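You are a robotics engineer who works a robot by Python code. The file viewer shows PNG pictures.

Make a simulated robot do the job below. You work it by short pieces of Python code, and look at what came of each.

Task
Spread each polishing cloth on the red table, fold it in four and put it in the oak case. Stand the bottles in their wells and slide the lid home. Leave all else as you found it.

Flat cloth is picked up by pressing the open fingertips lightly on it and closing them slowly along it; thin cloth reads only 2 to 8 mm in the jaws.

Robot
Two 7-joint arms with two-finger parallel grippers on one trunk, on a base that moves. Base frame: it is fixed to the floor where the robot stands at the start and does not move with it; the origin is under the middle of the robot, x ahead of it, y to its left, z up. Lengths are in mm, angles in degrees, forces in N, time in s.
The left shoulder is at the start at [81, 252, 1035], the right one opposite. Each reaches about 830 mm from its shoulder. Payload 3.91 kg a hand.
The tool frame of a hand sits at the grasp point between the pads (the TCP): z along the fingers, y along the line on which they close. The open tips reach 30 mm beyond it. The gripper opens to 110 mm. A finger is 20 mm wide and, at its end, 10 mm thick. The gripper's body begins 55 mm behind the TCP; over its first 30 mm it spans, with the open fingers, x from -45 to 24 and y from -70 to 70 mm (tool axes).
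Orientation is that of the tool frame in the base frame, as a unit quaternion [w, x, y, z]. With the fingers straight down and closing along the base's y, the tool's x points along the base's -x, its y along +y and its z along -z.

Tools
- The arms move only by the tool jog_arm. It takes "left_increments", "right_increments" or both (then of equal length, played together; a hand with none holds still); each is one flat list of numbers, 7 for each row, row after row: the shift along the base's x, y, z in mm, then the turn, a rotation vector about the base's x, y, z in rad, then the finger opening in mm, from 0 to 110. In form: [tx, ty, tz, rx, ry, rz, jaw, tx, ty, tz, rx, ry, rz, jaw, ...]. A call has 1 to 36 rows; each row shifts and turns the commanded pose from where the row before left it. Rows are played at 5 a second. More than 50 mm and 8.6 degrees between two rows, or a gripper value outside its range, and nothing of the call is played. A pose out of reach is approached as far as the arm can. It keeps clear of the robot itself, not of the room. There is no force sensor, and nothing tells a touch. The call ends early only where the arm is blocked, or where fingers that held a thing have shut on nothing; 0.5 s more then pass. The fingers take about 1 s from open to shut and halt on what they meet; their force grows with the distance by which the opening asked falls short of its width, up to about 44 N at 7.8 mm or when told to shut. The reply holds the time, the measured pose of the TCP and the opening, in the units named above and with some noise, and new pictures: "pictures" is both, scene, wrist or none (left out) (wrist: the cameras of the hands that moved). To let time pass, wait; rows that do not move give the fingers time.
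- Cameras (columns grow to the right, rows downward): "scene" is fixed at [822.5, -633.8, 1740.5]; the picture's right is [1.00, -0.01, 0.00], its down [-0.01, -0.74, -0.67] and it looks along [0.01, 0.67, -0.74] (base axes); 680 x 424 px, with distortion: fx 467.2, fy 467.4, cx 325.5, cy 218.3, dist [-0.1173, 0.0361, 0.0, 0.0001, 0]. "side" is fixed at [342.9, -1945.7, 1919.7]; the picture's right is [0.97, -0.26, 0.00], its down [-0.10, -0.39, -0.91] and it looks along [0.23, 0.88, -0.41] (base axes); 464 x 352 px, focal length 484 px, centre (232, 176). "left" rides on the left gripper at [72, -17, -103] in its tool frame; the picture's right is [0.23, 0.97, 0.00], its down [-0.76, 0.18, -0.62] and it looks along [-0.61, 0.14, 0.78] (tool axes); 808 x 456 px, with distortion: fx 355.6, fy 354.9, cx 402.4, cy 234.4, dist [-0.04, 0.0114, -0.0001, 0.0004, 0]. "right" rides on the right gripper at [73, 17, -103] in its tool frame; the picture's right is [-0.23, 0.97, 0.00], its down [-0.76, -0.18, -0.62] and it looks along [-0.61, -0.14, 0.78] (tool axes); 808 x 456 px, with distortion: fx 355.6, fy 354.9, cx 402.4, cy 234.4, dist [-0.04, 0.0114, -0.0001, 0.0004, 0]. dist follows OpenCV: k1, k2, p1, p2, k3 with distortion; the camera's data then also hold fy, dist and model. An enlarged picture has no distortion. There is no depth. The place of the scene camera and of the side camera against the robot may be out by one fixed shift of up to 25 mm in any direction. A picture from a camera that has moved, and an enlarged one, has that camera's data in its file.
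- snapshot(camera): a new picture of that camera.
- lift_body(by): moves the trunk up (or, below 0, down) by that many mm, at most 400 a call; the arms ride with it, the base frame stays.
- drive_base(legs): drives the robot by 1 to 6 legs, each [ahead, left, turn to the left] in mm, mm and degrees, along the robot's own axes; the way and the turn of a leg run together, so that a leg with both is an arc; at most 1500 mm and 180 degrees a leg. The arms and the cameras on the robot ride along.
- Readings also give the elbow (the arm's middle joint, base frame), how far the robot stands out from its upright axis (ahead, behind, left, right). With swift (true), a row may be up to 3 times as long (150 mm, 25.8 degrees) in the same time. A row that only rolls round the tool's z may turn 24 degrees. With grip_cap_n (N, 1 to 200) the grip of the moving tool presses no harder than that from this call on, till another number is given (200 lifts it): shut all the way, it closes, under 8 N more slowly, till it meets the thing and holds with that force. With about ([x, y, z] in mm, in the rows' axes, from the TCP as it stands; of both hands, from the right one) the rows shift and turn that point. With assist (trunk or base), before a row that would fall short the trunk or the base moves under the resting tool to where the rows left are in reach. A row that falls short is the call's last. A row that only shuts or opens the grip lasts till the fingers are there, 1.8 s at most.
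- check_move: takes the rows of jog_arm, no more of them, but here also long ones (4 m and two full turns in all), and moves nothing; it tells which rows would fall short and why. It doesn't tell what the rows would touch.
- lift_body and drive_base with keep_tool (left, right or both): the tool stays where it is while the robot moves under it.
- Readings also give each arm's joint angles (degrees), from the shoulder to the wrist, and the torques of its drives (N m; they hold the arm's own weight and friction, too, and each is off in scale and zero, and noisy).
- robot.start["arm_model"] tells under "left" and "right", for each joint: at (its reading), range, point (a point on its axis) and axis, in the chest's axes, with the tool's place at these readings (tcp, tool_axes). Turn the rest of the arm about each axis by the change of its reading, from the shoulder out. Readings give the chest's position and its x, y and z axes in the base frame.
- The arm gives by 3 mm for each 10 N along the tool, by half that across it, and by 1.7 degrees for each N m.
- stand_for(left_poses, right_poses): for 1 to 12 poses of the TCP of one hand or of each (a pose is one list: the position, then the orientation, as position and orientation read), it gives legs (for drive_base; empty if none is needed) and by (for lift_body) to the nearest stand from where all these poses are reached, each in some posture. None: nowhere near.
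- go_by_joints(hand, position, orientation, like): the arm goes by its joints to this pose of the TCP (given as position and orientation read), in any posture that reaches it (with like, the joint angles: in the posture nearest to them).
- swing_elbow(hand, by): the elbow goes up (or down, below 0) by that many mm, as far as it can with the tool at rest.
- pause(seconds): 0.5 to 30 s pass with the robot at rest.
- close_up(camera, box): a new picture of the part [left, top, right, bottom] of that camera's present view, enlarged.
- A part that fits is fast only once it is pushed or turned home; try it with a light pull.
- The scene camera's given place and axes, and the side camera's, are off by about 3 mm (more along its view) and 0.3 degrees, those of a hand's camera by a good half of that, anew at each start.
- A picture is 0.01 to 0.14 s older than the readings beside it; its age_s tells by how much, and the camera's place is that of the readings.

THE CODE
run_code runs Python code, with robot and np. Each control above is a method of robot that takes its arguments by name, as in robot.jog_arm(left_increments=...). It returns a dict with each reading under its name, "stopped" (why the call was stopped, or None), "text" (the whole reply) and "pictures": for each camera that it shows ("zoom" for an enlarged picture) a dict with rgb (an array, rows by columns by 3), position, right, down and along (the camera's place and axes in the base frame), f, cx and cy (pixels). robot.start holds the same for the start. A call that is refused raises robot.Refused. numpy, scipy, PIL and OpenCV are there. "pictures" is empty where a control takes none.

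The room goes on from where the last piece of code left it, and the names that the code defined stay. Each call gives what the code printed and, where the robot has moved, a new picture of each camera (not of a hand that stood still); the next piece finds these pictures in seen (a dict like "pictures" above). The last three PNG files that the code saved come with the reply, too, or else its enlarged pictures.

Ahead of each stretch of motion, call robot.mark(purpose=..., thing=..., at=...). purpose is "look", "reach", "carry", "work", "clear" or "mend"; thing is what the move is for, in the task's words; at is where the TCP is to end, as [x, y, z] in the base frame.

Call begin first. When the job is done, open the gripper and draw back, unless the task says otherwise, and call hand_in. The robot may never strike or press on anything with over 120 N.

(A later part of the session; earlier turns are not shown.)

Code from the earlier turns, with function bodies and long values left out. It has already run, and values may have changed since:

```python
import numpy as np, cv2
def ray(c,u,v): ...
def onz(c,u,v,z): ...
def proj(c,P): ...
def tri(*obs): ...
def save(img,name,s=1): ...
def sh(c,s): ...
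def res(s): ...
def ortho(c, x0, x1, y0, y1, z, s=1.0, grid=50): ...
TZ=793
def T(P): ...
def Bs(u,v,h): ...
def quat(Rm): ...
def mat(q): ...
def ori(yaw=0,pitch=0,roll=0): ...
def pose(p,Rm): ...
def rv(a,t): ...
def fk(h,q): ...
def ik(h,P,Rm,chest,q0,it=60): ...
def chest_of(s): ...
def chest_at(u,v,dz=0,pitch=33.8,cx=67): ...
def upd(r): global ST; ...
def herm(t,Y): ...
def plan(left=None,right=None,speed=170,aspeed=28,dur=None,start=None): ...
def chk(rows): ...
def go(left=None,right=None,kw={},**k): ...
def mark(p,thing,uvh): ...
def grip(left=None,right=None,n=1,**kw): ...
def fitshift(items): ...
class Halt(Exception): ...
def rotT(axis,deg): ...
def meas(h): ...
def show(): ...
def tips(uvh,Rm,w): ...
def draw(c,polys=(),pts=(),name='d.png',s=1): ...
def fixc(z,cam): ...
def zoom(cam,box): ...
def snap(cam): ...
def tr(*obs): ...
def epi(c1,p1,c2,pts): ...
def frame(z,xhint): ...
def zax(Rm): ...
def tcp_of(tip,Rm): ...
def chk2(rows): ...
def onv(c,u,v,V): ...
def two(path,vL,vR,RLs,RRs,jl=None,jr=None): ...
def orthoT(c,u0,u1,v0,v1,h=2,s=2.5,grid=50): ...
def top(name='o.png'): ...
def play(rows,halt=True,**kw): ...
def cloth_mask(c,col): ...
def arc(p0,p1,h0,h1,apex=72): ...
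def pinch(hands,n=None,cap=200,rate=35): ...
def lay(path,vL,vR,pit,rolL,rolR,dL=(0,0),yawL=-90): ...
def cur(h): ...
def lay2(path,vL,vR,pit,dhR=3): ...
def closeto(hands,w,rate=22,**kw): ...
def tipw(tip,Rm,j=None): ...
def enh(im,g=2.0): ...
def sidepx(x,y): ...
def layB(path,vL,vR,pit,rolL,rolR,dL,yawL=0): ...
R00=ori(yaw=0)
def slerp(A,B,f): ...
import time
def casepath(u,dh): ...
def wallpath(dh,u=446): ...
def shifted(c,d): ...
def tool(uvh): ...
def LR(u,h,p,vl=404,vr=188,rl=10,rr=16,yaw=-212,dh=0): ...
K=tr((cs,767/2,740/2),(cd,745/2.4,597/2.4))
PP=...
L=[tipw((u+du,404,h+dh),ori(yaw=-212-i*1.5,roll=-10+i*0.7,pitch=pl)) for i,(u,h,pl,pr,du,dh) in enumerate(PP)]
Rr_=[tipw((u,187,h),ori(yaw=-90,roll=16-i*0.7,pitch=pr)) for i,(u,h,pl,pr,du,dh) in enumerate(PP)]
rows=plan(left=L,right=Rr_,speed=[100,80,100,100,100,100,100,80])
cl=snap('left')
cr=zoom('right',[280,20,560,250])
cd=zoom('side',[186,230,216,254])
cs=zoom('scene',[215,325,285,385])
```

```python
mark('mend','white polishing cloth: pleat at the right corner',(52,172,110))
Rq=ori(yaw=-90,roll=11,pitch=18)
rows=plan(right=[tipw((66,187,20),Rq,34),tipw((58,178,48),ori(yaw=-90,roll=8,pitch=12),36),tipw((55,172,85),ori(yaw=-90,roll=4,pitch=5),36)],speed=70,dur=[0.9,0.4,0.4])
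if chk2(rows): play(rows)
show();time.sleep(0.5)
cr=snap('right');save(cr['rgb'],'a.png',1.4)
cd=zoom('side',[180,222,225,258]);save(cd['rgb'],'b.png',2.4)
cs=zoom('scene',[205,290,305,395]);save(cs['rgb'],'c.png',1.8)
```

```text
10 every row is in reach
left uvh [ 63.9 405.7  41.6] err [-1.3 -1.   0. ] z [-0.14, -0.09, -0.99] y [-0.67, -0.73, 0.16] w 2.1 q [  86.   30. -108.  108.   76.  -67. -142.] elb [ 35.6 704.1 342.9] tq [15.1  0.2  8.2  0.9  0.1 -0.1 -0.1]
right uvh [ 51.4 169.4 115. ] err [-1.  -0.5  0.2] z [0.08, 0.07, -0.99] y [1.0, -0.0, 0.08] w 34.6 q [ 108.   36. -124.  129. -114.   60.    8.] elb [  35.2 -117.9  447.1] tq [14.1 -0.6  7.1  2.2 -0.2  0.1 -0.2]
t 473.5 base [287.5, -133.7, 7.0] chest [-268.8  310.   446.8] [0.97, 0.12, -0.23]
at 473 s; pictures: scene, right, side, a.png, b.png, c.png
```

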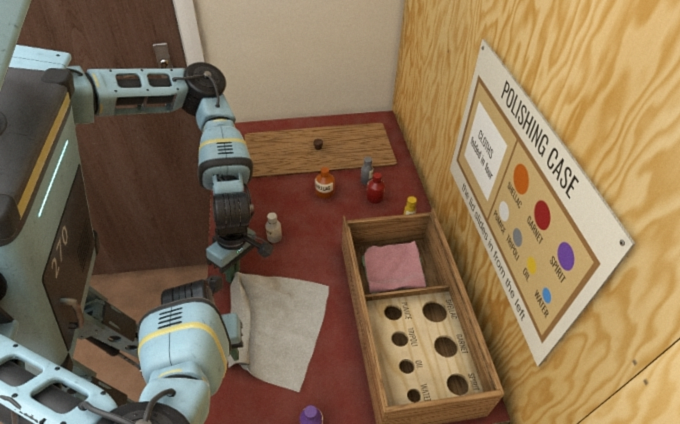

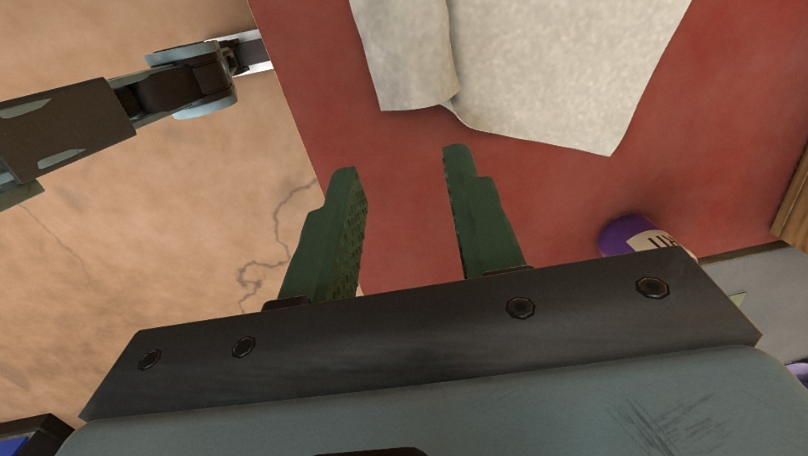

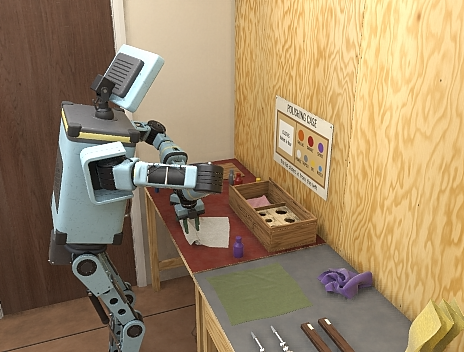

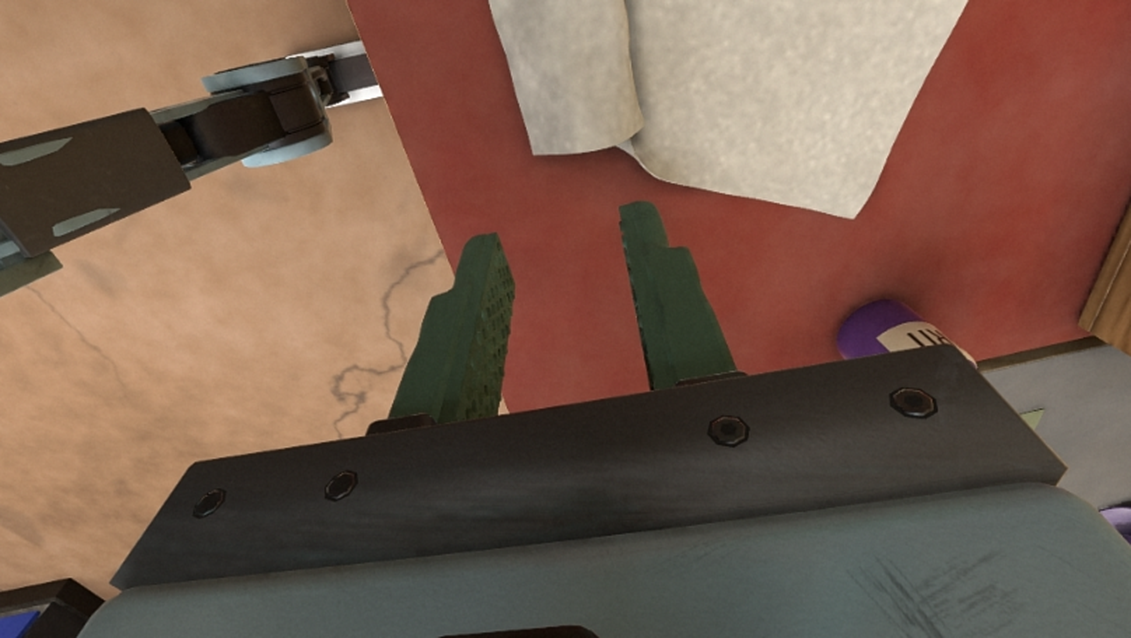

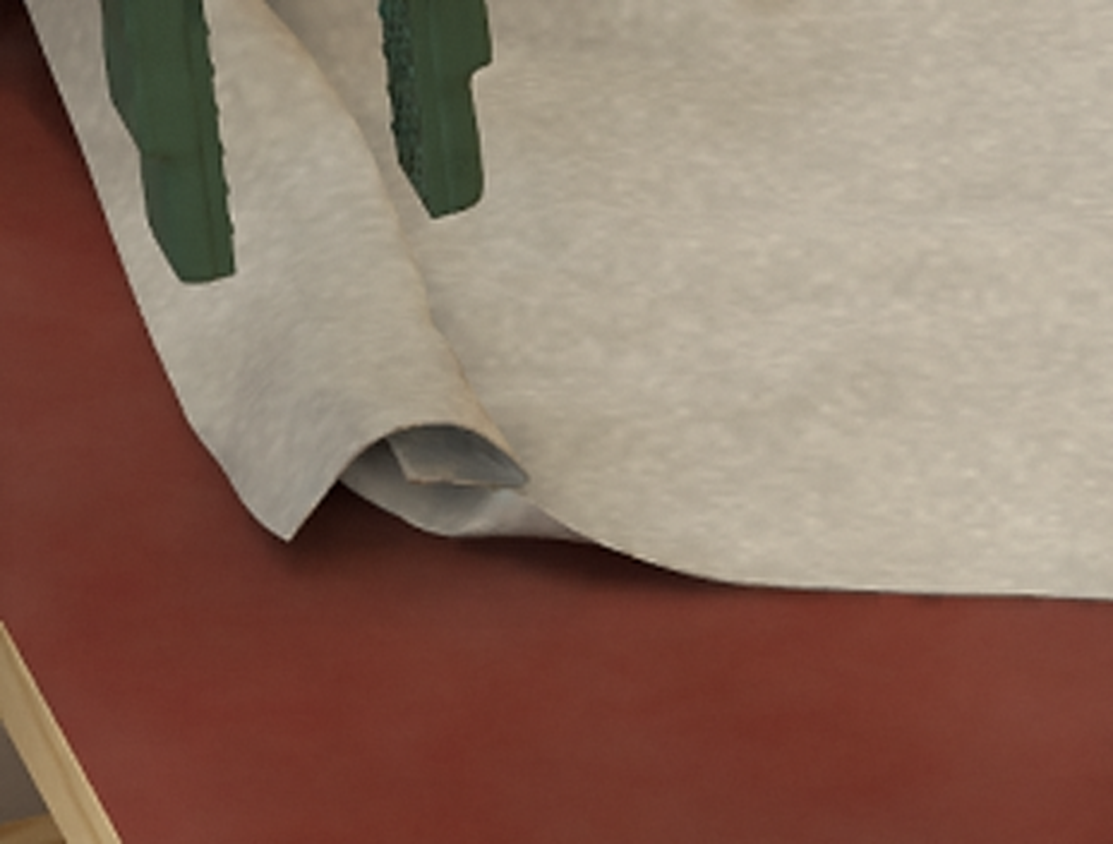

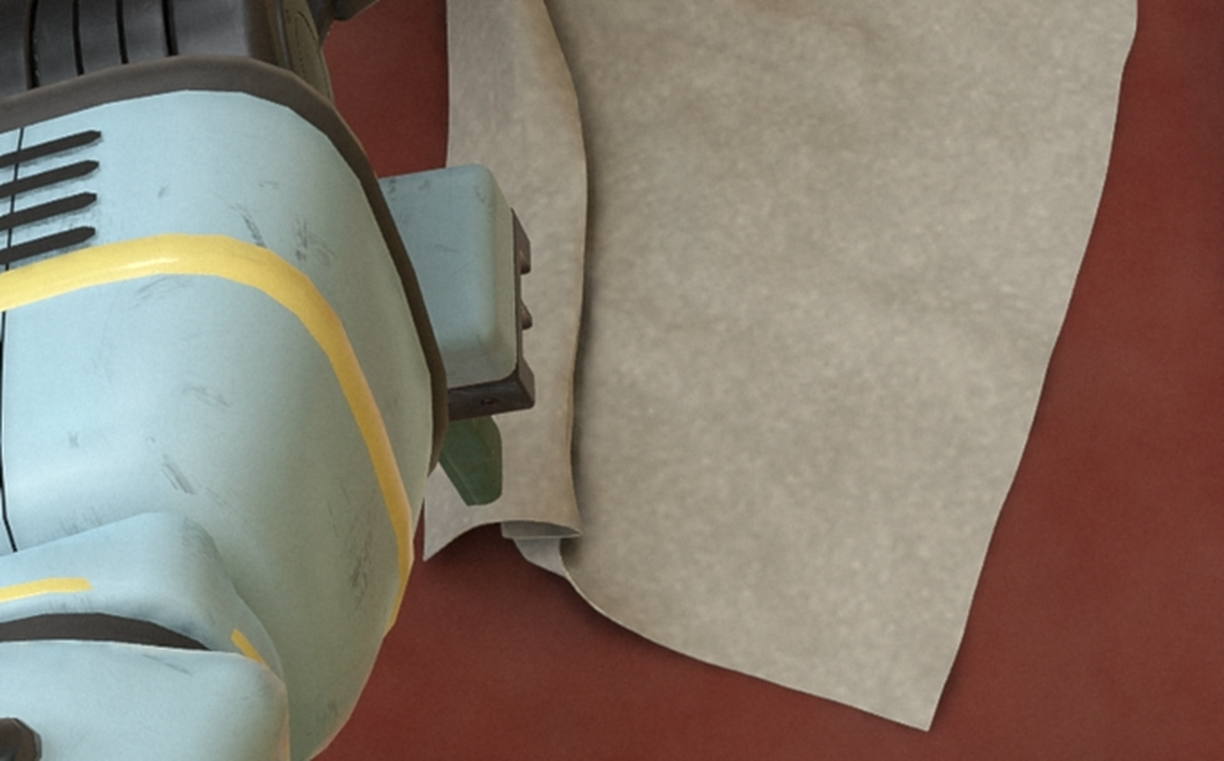

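```python
print('P',end=' ');tr((cs,426/1.8,561/1.8),(cd,288/2.4,541/2.4))
print('U',end=' ');tr((cs,581/1.8,532/1.8),(cd,527/2.4,481/2.4))
print('fold',end=' ');tr((cs,502/1.8,538/1.8),(cd,407/2.4,480/2.4))
print('arch',end=' ');tr((cs,510/1.8,520/1.8),(cd,410/2.4,424/2.4))
print('K',end=' ');print(T(onz(cs,930/1.8,730/1.8,TZ+2)))
for h in (2,6,10): print(np.round(T(onz(cd,340/2.4,485/2.4,TZ+h))))
cr=zoom('right',[330,0,520,150])
save(orthoT(cr,20,130,160,280,10,6),'a.png')
```

```text
P [ 52.4 182.1   9.4] [1.7, 1.7]
U [ 97.9 184.4  10.3] [1.3, 1.3]
fold [ 75.3 183.   16.3] [1.7, 1.7]
arch [ 77.9 184.3  26.2] [3.0, 3.0]
K [195.1 115.4   2. ]
[ 69. 210.   2.]
[ 67. 204.   6.]
[ 65. 197.  10.]
at 473 s; pictures: a.png
```

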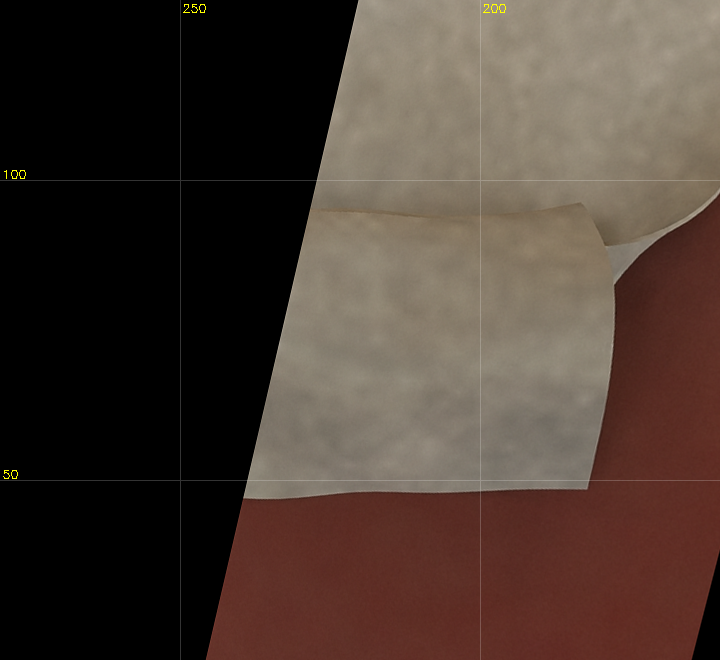

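```python
mark('mend','white polishing cloth: right near corner',(50,206,35.5))
rows=plan(right=[((50,206,72),R00,30),((50,206,35.5),R00,30)],speed=[100,45],aspeed=38)
if chk2(rows): play(rows)
cr=zoom('right',[240,20,560,280]);save(cr['rgb'],'a.png',1.3)
cd=zoom('side',[180,222,225,258]);save(cd['rgb'],'b.png',2.2)
show()
```

```text
22 every row is in reach
left uvh [ 63.7 406.   41.4] err [-1.4 -0.7 -0.2] z [-0.14, -0.09, -0.99] y [-0.67, -0.73, 0.16] w 2.1 q [  86.   30. -108.  108.   76.  -67. -142.] elb [ 36.8 704.1 342. ] tq [15.1  0.1  7.9  1.4  0.1 -0.1 -0.1]
right uvh [ 49.2 206.2  38.3] err [-0.8  0.2  2.8] z [0.0, 0.0, -1.0] y [0.0, 1.0, 0.0] w 30.2 q [ 100.   22. -128.  115. -112.   57.  -80.] elb [ 66.9 -47.1 405. ] tq [12.4  0.3  5.   2.3 -0.1 -0.1 -0.1]
t 478.4 base [287.5, -133.7, 7.0] chest [-268.8  309.9  446.2] [0.96, 0.12, -0.24]
at 478 s; pictures: scene, right, side, a.png, b.png
```

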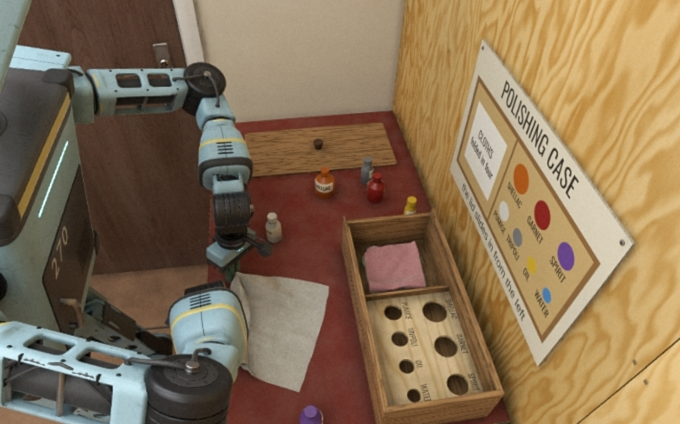

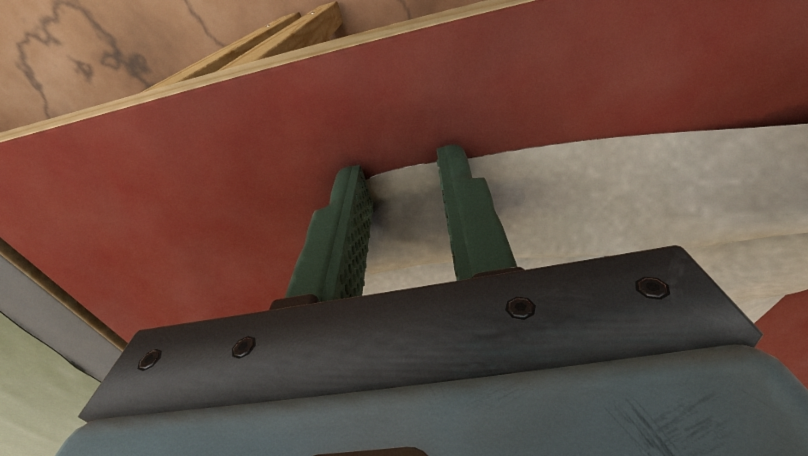

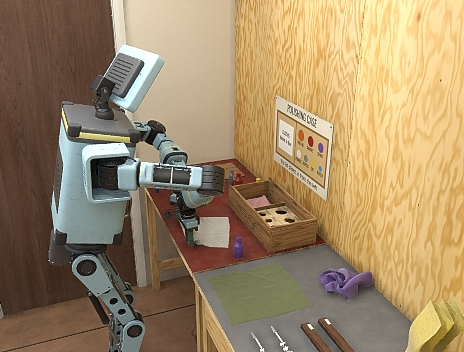

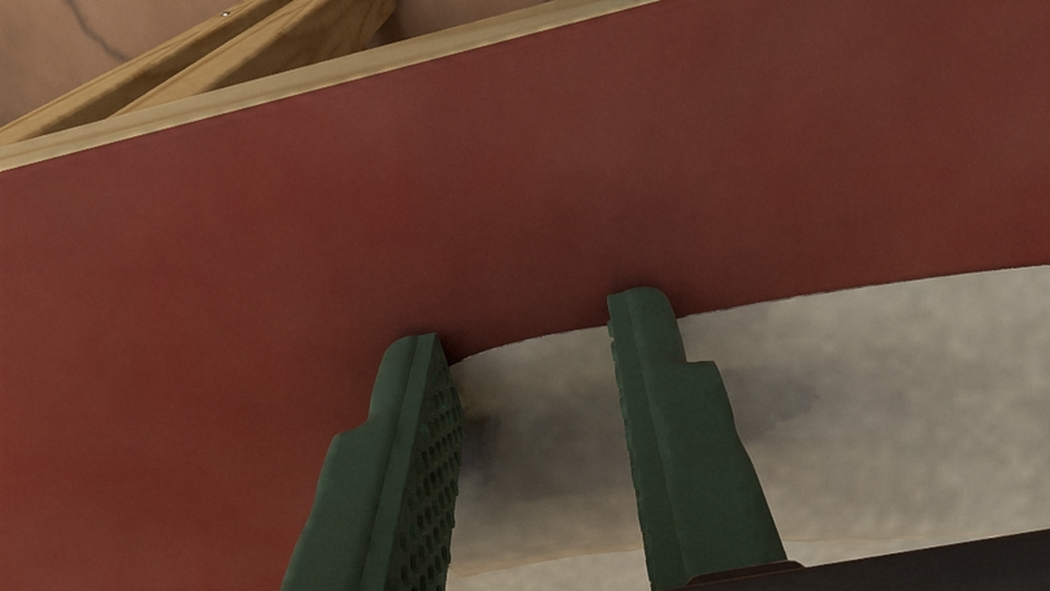

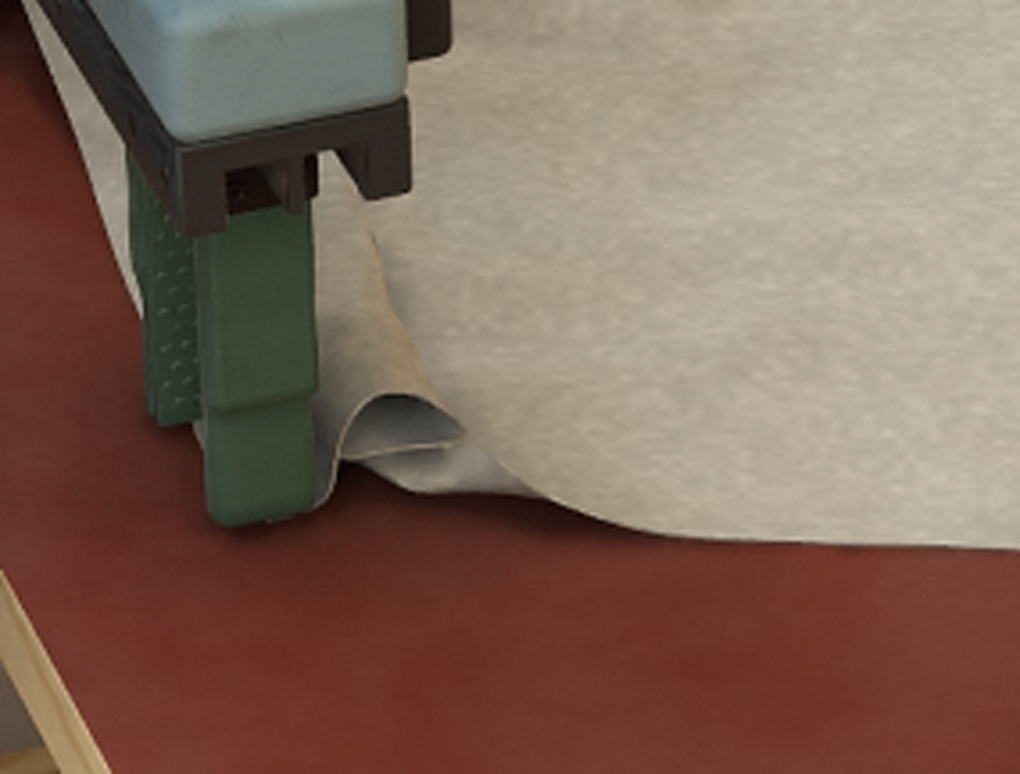

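```python
pl=T(cur('left')[0]);Rl=cur('left')[1]
go(left=[(pl+[0,-13,0],Rl,0)],right=[((50,206,35.4),R00,13)],dur=0.9)
grip(right=0,grip_cap_n=200);show()
cd=zoom('side',[180,222,225,258]);save(cd['rgb'],'a.png',2.2)
rows=plan(left=[(pl+[0,-16,3],Rl),(pl+[-8,-22,8],Rl)],right=[((42,206,52),R00),((-5,200,58),R00)],speed=60)
if chk2(rows): play(rows)
show()
cd=zoom('side',[165,215,235,262]);save(cd['rgb'],'b.png',2.4)
cr=snap('right');save(cr['rgb'],'c.png')
```

```text
left uvh [ 63.8 393.3  41.5] err [-1.4 -0.4 -0.1] z [-0.14, -0.09, -0.99] y [-0.67, -0.73, 0.16] w 2.1 q [  86.   28. -107.  107.   76.  -67. -140.] elb [ 40.7 693.6 339.9] tq [14.7 -0.1  8.   1.2  0.1 -0.1 -0.1]
right uvh [ 49.2 206.9  38.3] err [-0.8  0.9  2.9] z [-0.0, 0.01, -1.0] y [-0.01, 1.0, 0.01] w 1.3 q [ 100.   22. -128.  115. -112.   57.  -80.] elb [ 66.9 -47.1 405. ] tq [13.2  0.1  4.9  1.4 -0.2  0.2 -0.1]
t 480.7 base [287.5, -133.7, 7.0] chest [-268.9  310.1  446.2] [0.96, 0.12, -0.24]
6 every row is in reach
left uvh [ 56.5 383.7  50.1] err [-0.7 -1.   0.5] z [-0.14, -0.09, -0.99] y [-0.67, -0.73, 0.16] w 2.1 q [  86.   27. -107.  109.   75.  -68. -138.] elb [ 43.8 688.  341. ] tq [14.  -0.8  8.   1.5  0.1 -0.1 -0.1]
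right uvh [ -5.5 199.7  58.1] err [-0.5 -0.3  0.1] z [-0.0, 0.0, -1.0] y [-0.0, 1.0, 0.0] w 1.3 q [ 101.   24. -128.  127. -118.   62.  -70.] elb [ 63.6 -55.5 407. ] tq [13.4 -0.1  6.5  3.   0.   0.1 -0.2]
t 482.3 base [287.5, -133.7, 7.0] chest [-268.4  310.   446.2] [0.96, 0.12, -0.24]
at 482 s; pictures: scene, right, left, side, a.png, b.png, c.png
```

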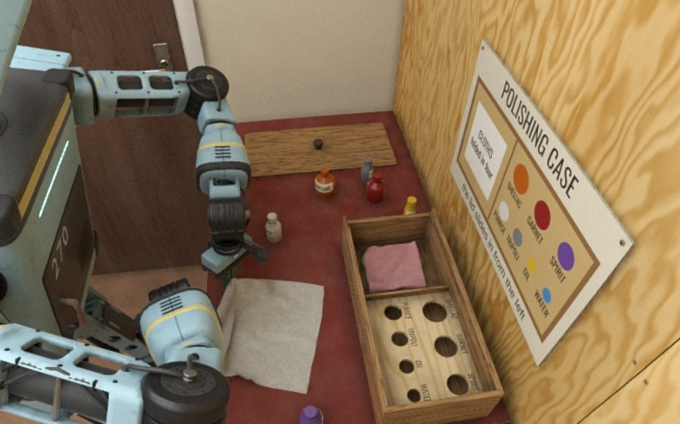

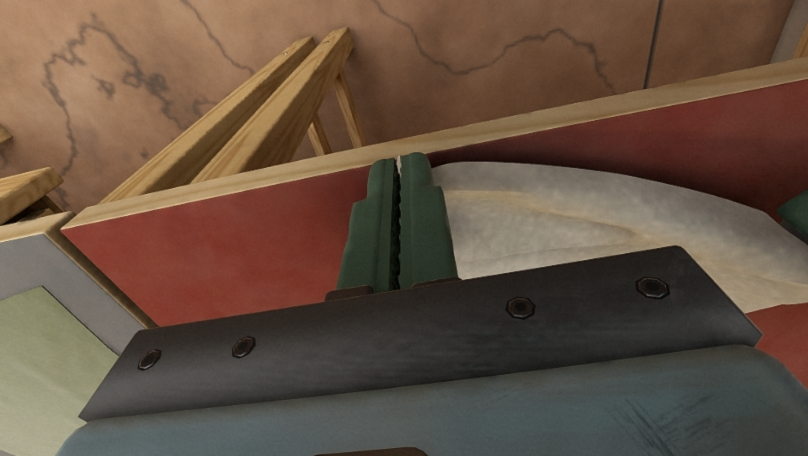

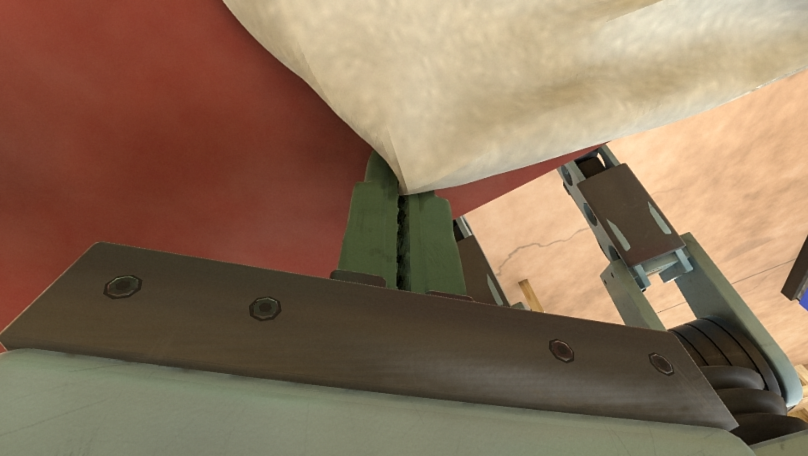

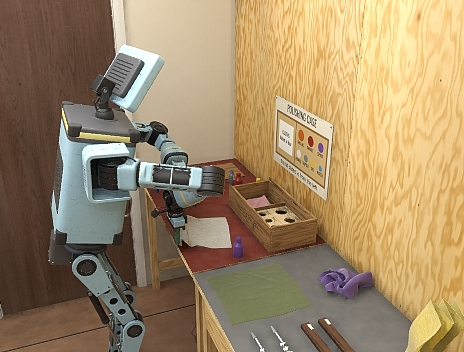

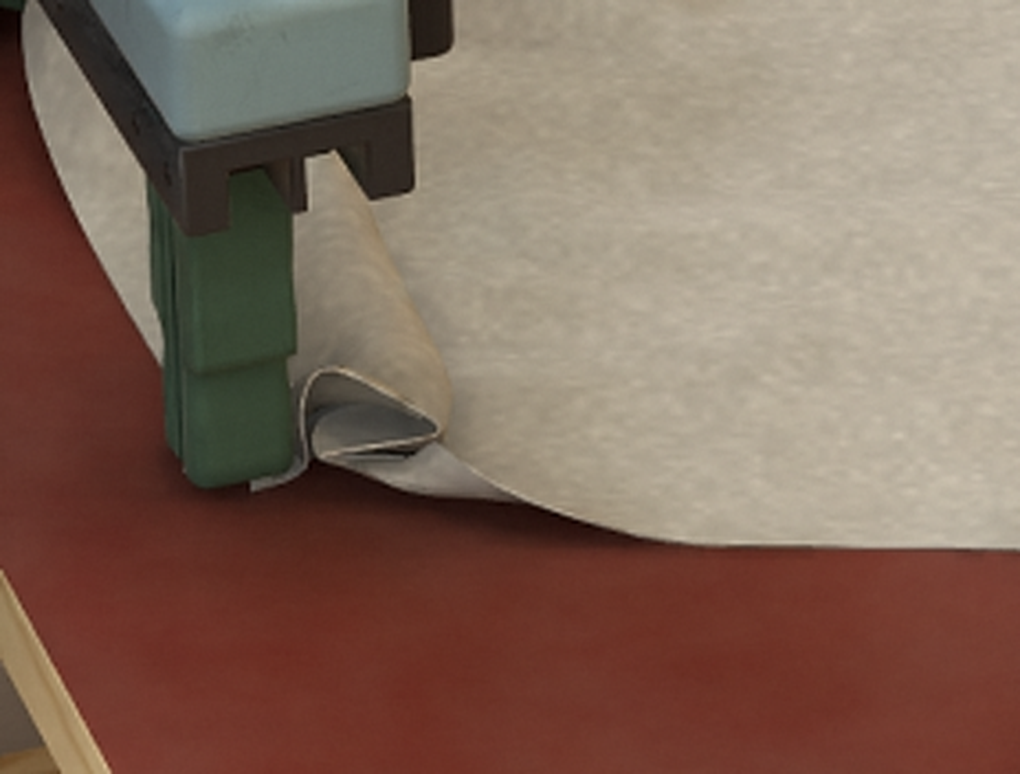

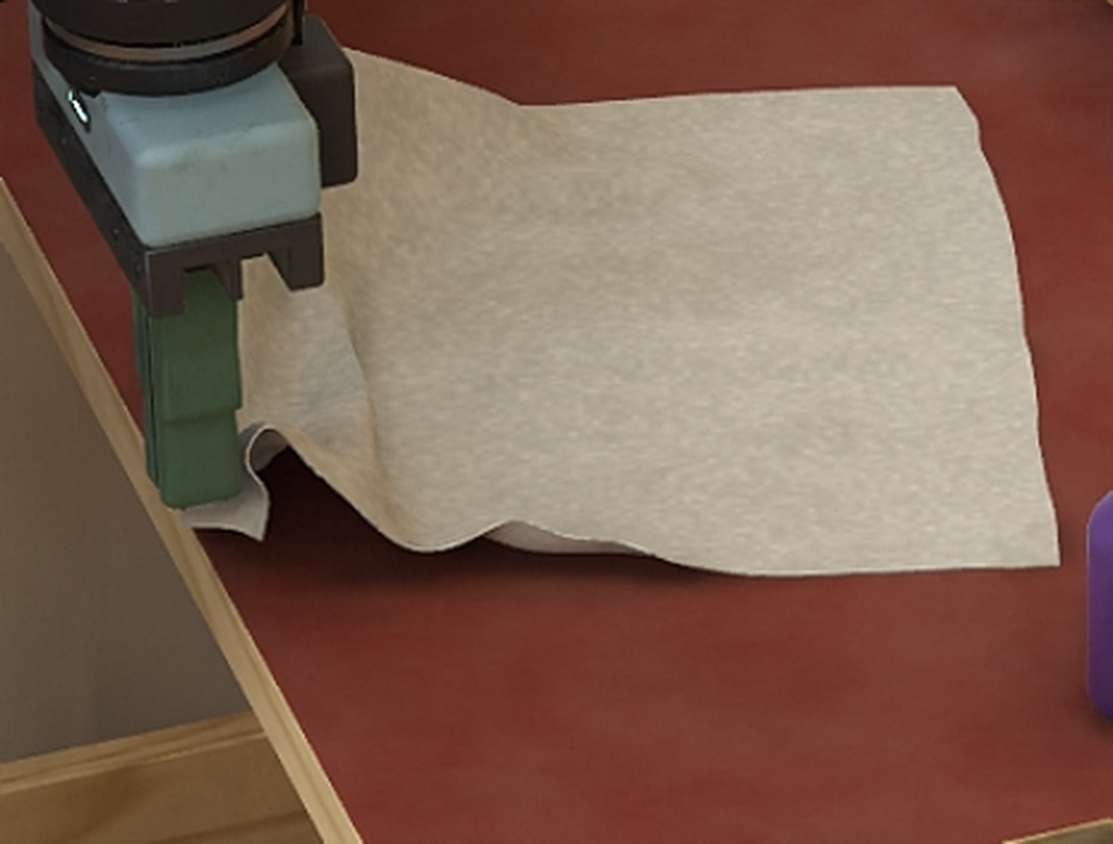

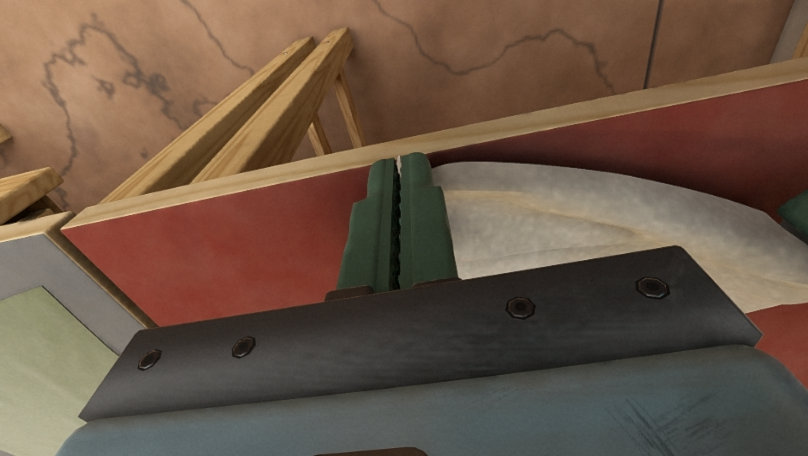

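```python
mark('mend','white polishing cloth: lay it again, square',(370,395,400))
def LR2(u,h,p,vl=392,vr=202,rl=8,rr=4,yl=-215,yr=0,du=0,dh=0,pl=None):
    return tipw((u+du,vl,h+dh),ori(yaw=yl,roll=-rl,pitch=p if pl is None else pl)),tipw((u,vr,h),ori(yaw=yr,roll=rr,pitch=p))
W=[LR2(50,110,2,vl=387,vr=201,du=25,pl=0),LR2(170,260,12,vl=391),LR2(280,365,22),LR2(378,378,30)]
rows=plan(left=[w[0] for w in W],right=[w[1] for w in W],speed=[110,150,150,100])
if chk2(rows): play(rows)
show();time.sleep(1.5)
cr=snap('right');cl=snap('left');save(np.vstack([cl['rgb'],cr['rgb']]),'b.png',1)
cd=zoom('side',[225,135,295,215]);save(cd['rgb'],'c.png',2.4)
cs=zoom('scene',[330,140,450,330]);save(cs['rgb'],'a.png',2)
```

```text
21 every row is in reach
left uvh [362.2 395.9 403.3] err [-0.9 -0.1 -0.4] z [0.5, -0.13, -0.86] y [-0.53, -0.83, -0.18] w 2.1 q [ 116.   20.  -89.   73.   80.  -75. -160.] elb [ 65.4 648.2 514. ] tq [19.8 -0.3  8.5 -2.6 -0.5  0.3 -0.1]
right uvh [362.5 200.6 403.8] err [-0.5  0.6 -0.1] z [0.5, 0.07, -0.87] y [-0.02, 1.0, 0.06] w 1.3 q [ 127.   20. -107.   74.  -88.   67. -126.] elb [ 49.8 -29.9 562.8] tq [20.1  1.   7.6 -1.8 -0.6 -0.2 -0.1]
t 487.1 base [287.5, -133.7, 7.0] chest [-269.3  309.9  447.2] [0.97, 0.12, -0.23]
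at 488 s; pictures: scene, right, left, side, b.png, c.png, a.png
```

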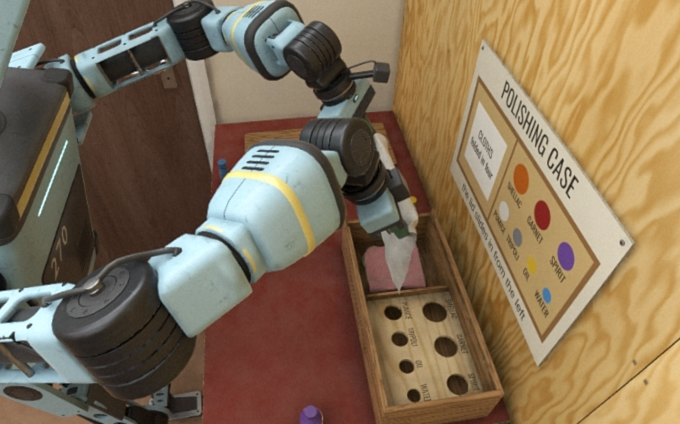

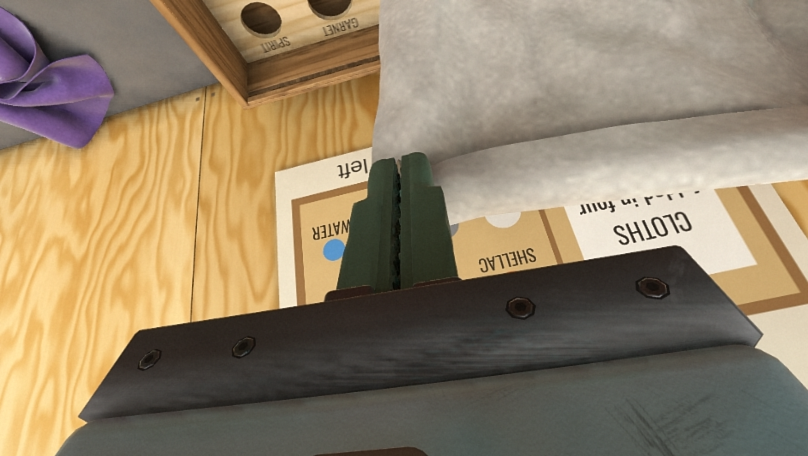

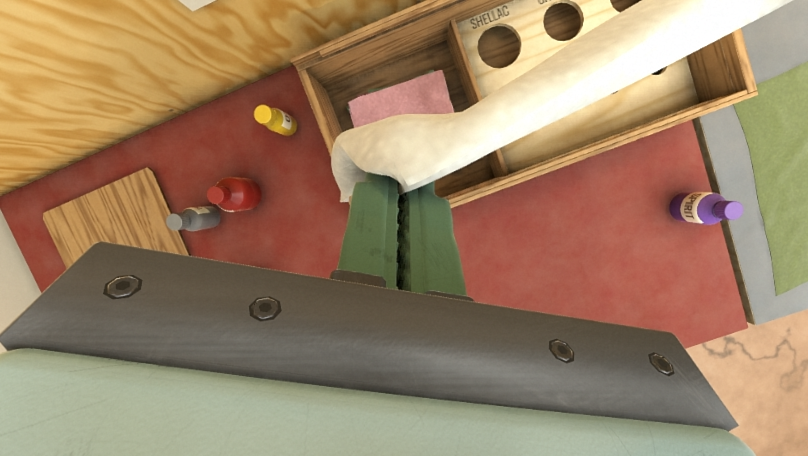

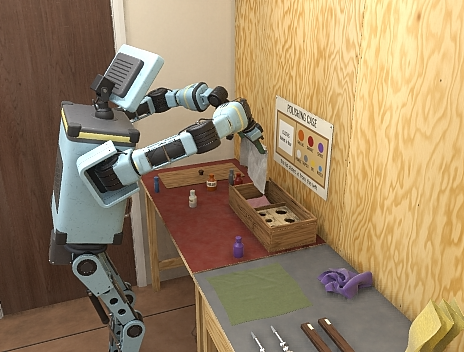

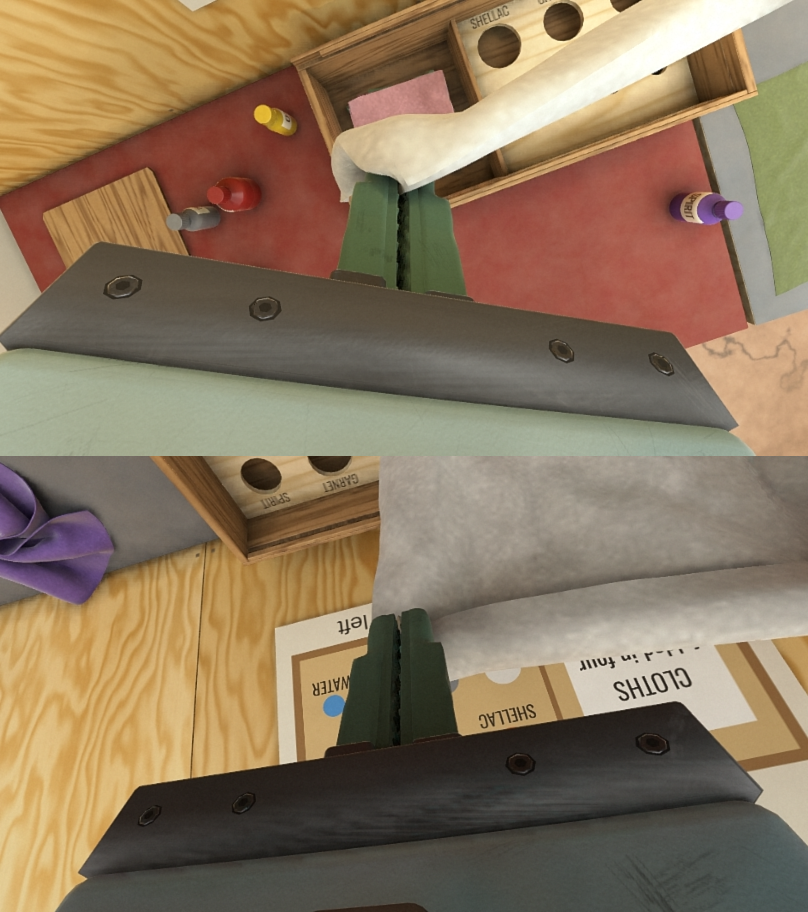

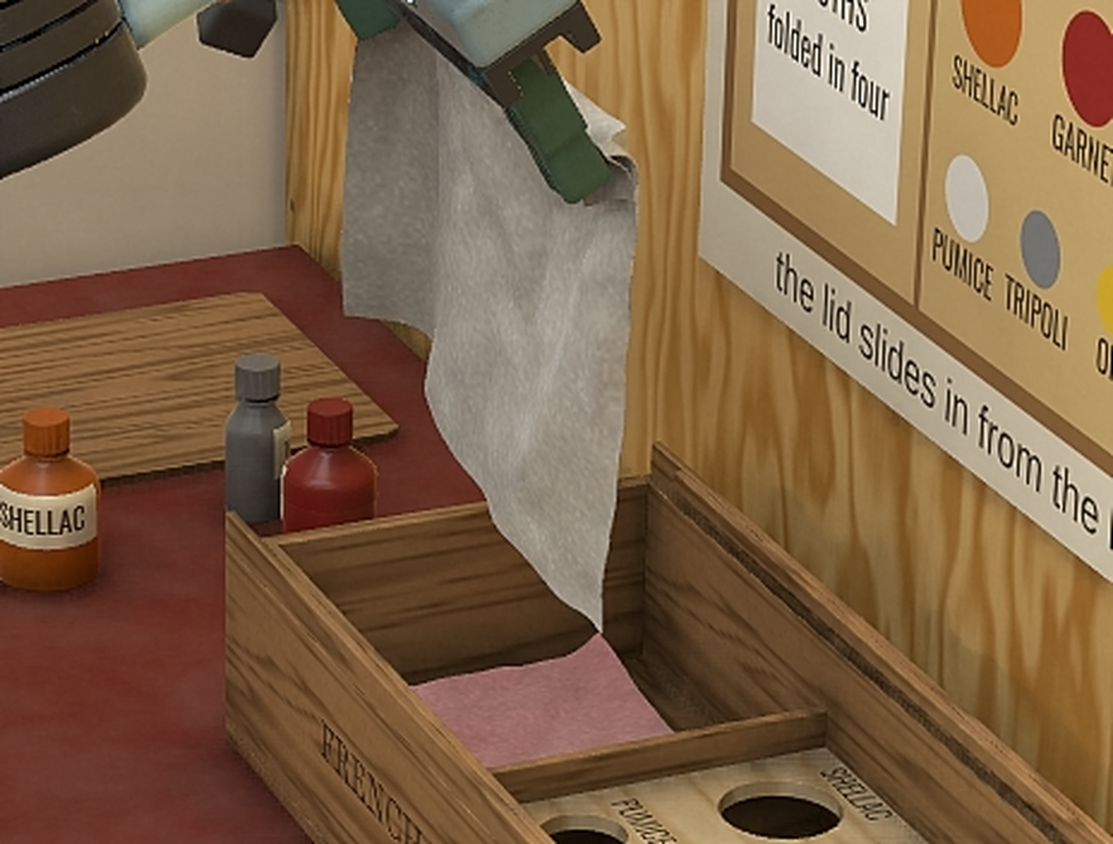

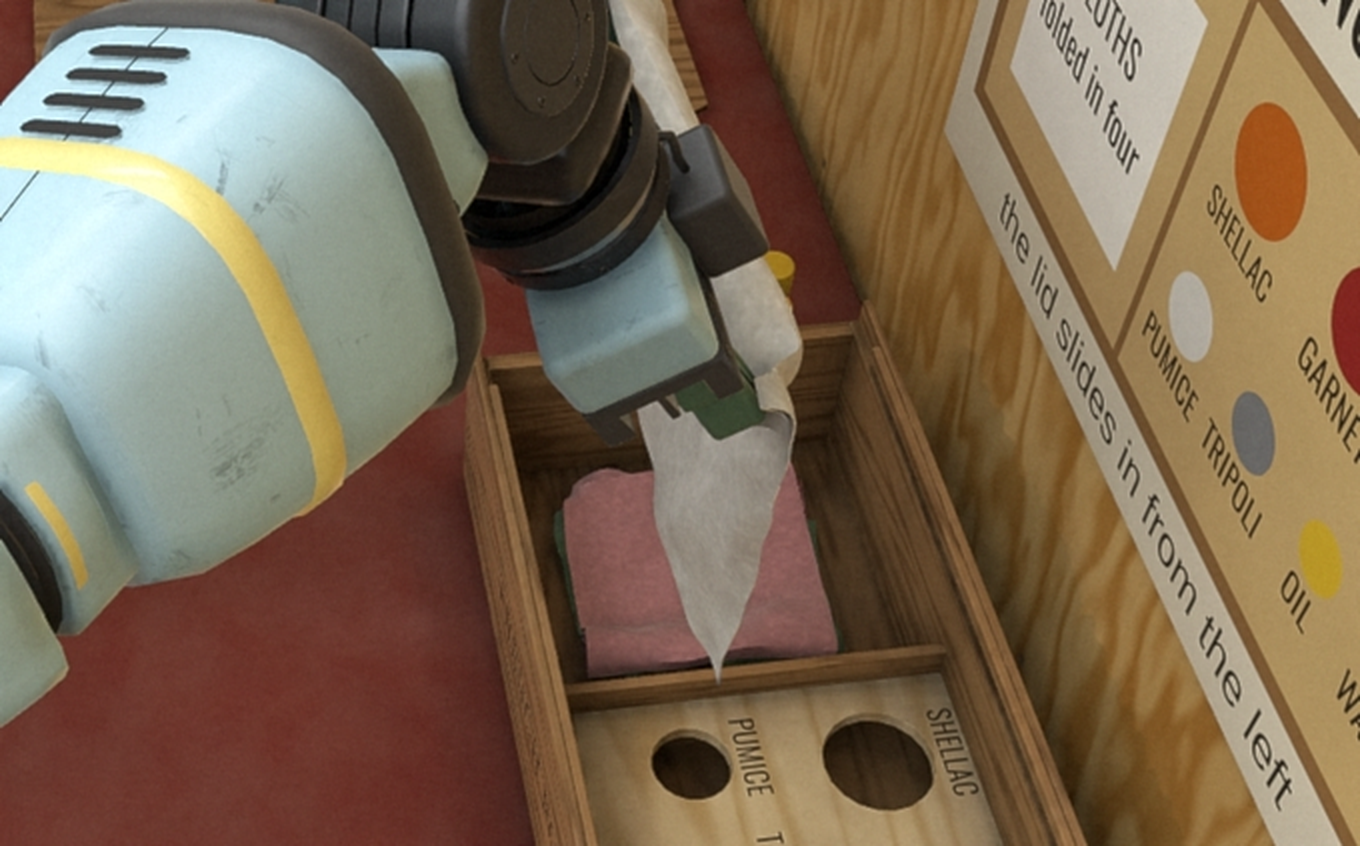

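```python
show()
cs=zoom('scene',[330,140,450,330]); cd=zoom('side',[225,135,295,215])
save(cs['rgb'],'a.png',1); save(cd['rgb'],'b.png',1)
print(cs['rgb'].shape, cd['rgb'].shape)
```

```text
left uvh [362.2 395.9 403.3] err [-0.9 -0.1 -0.4] z [0.5, -0.13, -0.86] y [-0.53, -0.83, -0.18] w 2.1 q [ 116.   20.  -89.   73.   80.  -75. -160.] elb [ 65.4 648.2 514. ] tq [19.8 -0.3  8.5 -2.6 -0.5  0.3 -0.1]
right uvh [362.5 200.6 403.8] err [-0.5  0.6 -0.1] z [0.5, 0.07, -0.87] y [-0.02, 1.0, 0.06] w 1.3 q [ 127.   20. -107.   74.  -88.   67. -126.] elb [ 49.8 -29.9 562.8] tq [20.1  1.   7.6 -1.8 -0.6 -0.2 -0.1]
t 487.1 base [287.5, -133.7, 7.0] chest [-269.3  309.9  447.2] [0.97, 0.12, -0.23]
(423, 680, 3) (352, 464, 3)
at 488 s; pictures: a.png, b.png
```

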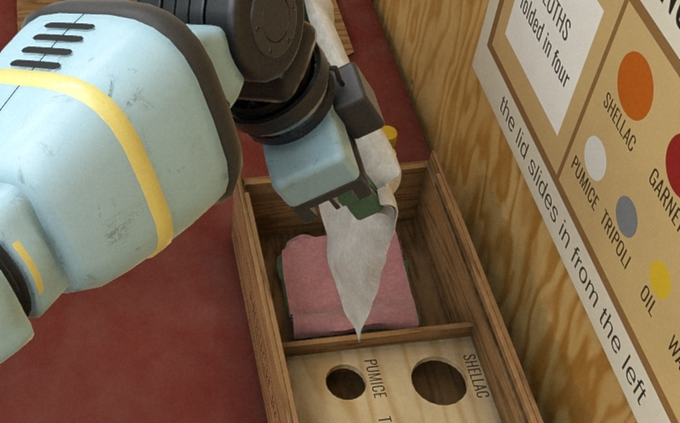

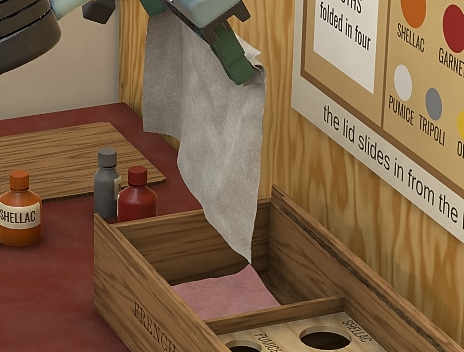

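```python
P=tr((cs,359.5,342),(cd,250,264))
# left bottom corner from side only (assume u≈378)
for u in (360,378,395):
    o,d=ray(cd,143,131) if isinstance(ray(cd,143,131),tuple) else (None,None)
    if o is None: break
    o2=T(o); d2=T(o+d*100)-o2
    print(u,o2+d2*((u-o2[0])/d2[0]))
a=snap('left'); b=snap('right'); s=snap('scene')
save(a['rgb'],'a.png',1); save(b['rgb'],'b.png',1); save(zoom('side',[150,90,340,240])['rgb'],'c.png',2)
```

```text
[403.8 218.8 163.1] [1.5, 1.5]
360 [360.  396.1 244.7]
378 [378.  439.  225.2]
395 [395.  479.5 206.8]
at 488 s; pictures: a.png, b.png, c.png
```

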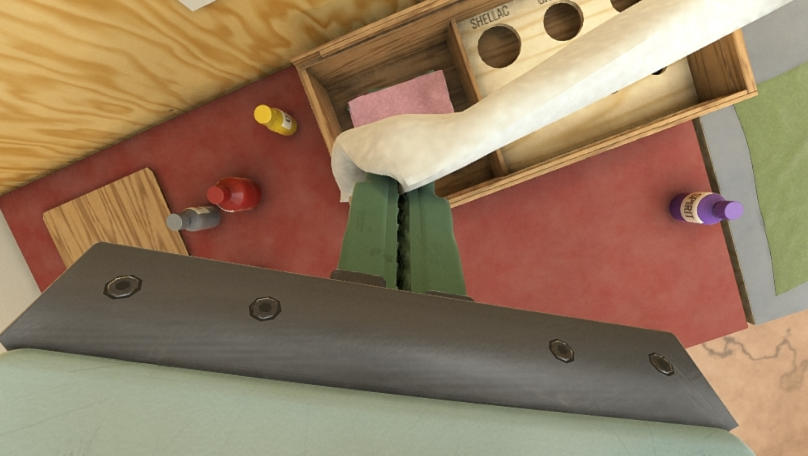

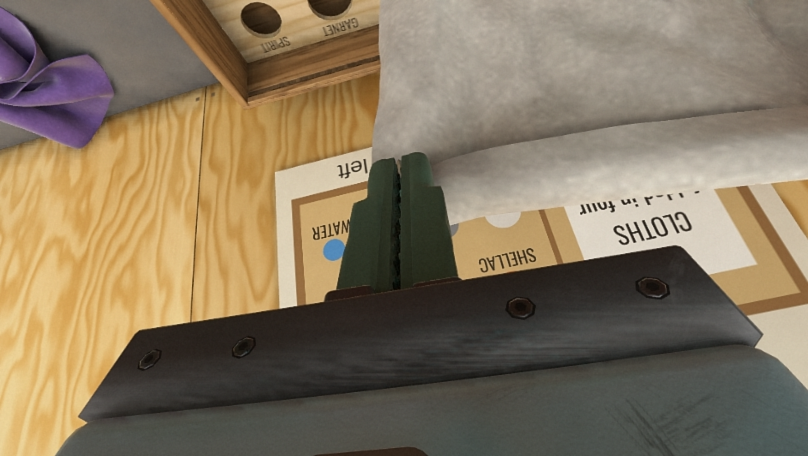

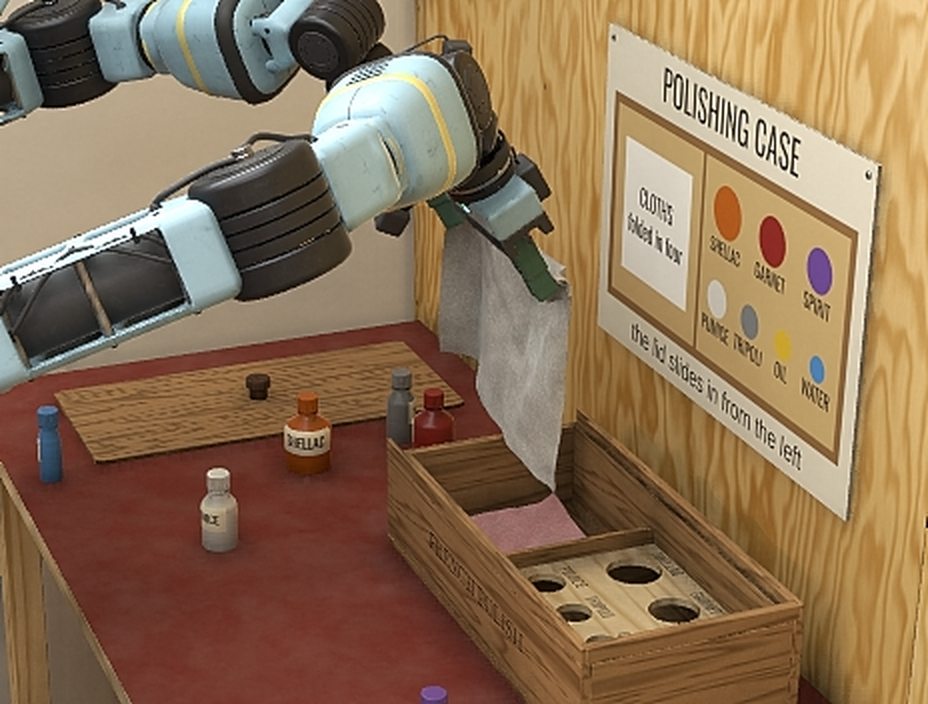

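```python
c1=zoom('side',[230,125,285,180]); save(c1['rgb'],'a.png',2)
c2=zoom('left',[280,80,560,240]); save(c2['rgb'],'b.png',1)
c3=zoom('scene',[330,90,430,250]); save(c3['rgb'],'c.png',2)
def onu(c,x,y,u):
    o,d=ray(c,x,y);o2=T(o); d2=T(o+d*100)-o2
    return o2+d2*((u-o2[0])/d2[0])
for p in [(178,165),(200,205),(230,245),(175,140),(160,136),(143,131),(146,60),(150,20)]:
    print(p,[onu(cd,*p,u).round(0) for u in (370,385,400)])
```

```text
(178, 165) [array([370., 327., 232.]), array([385., 361., 216.]), array([400., 395., 200.])]
(200, 205) [array([370., 271., 211.]), array([385., 304., 195.]), array([400., 337., 178.])]
(230, 245) [array([370., 199., 199.]), array([385., 230., 183.]), array([400., 262., 166.])]
(175, 140) [array([370., 335., 257.]), array([385., 370., 241.]), array([400., 404., 225.])]
(160, 136) [array([370., 374., 246.]), array([385., 409., 230.]), array([400., 444., 214.])]
(143, 131) [array([370., 420., 234.]), array([385., 456., 218.]), array([400., 491., 201.])]
(146, 60) [array([370., 413., 316.]), array([385., 449., 302.]), array([400., 484., 287.])]
(150, 20) [array([370., 403., 364.]), array([385., 439., 350.]), array([400., 474., 336.])]
at 488 s; pictures: a.png, b.png, c.png
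```

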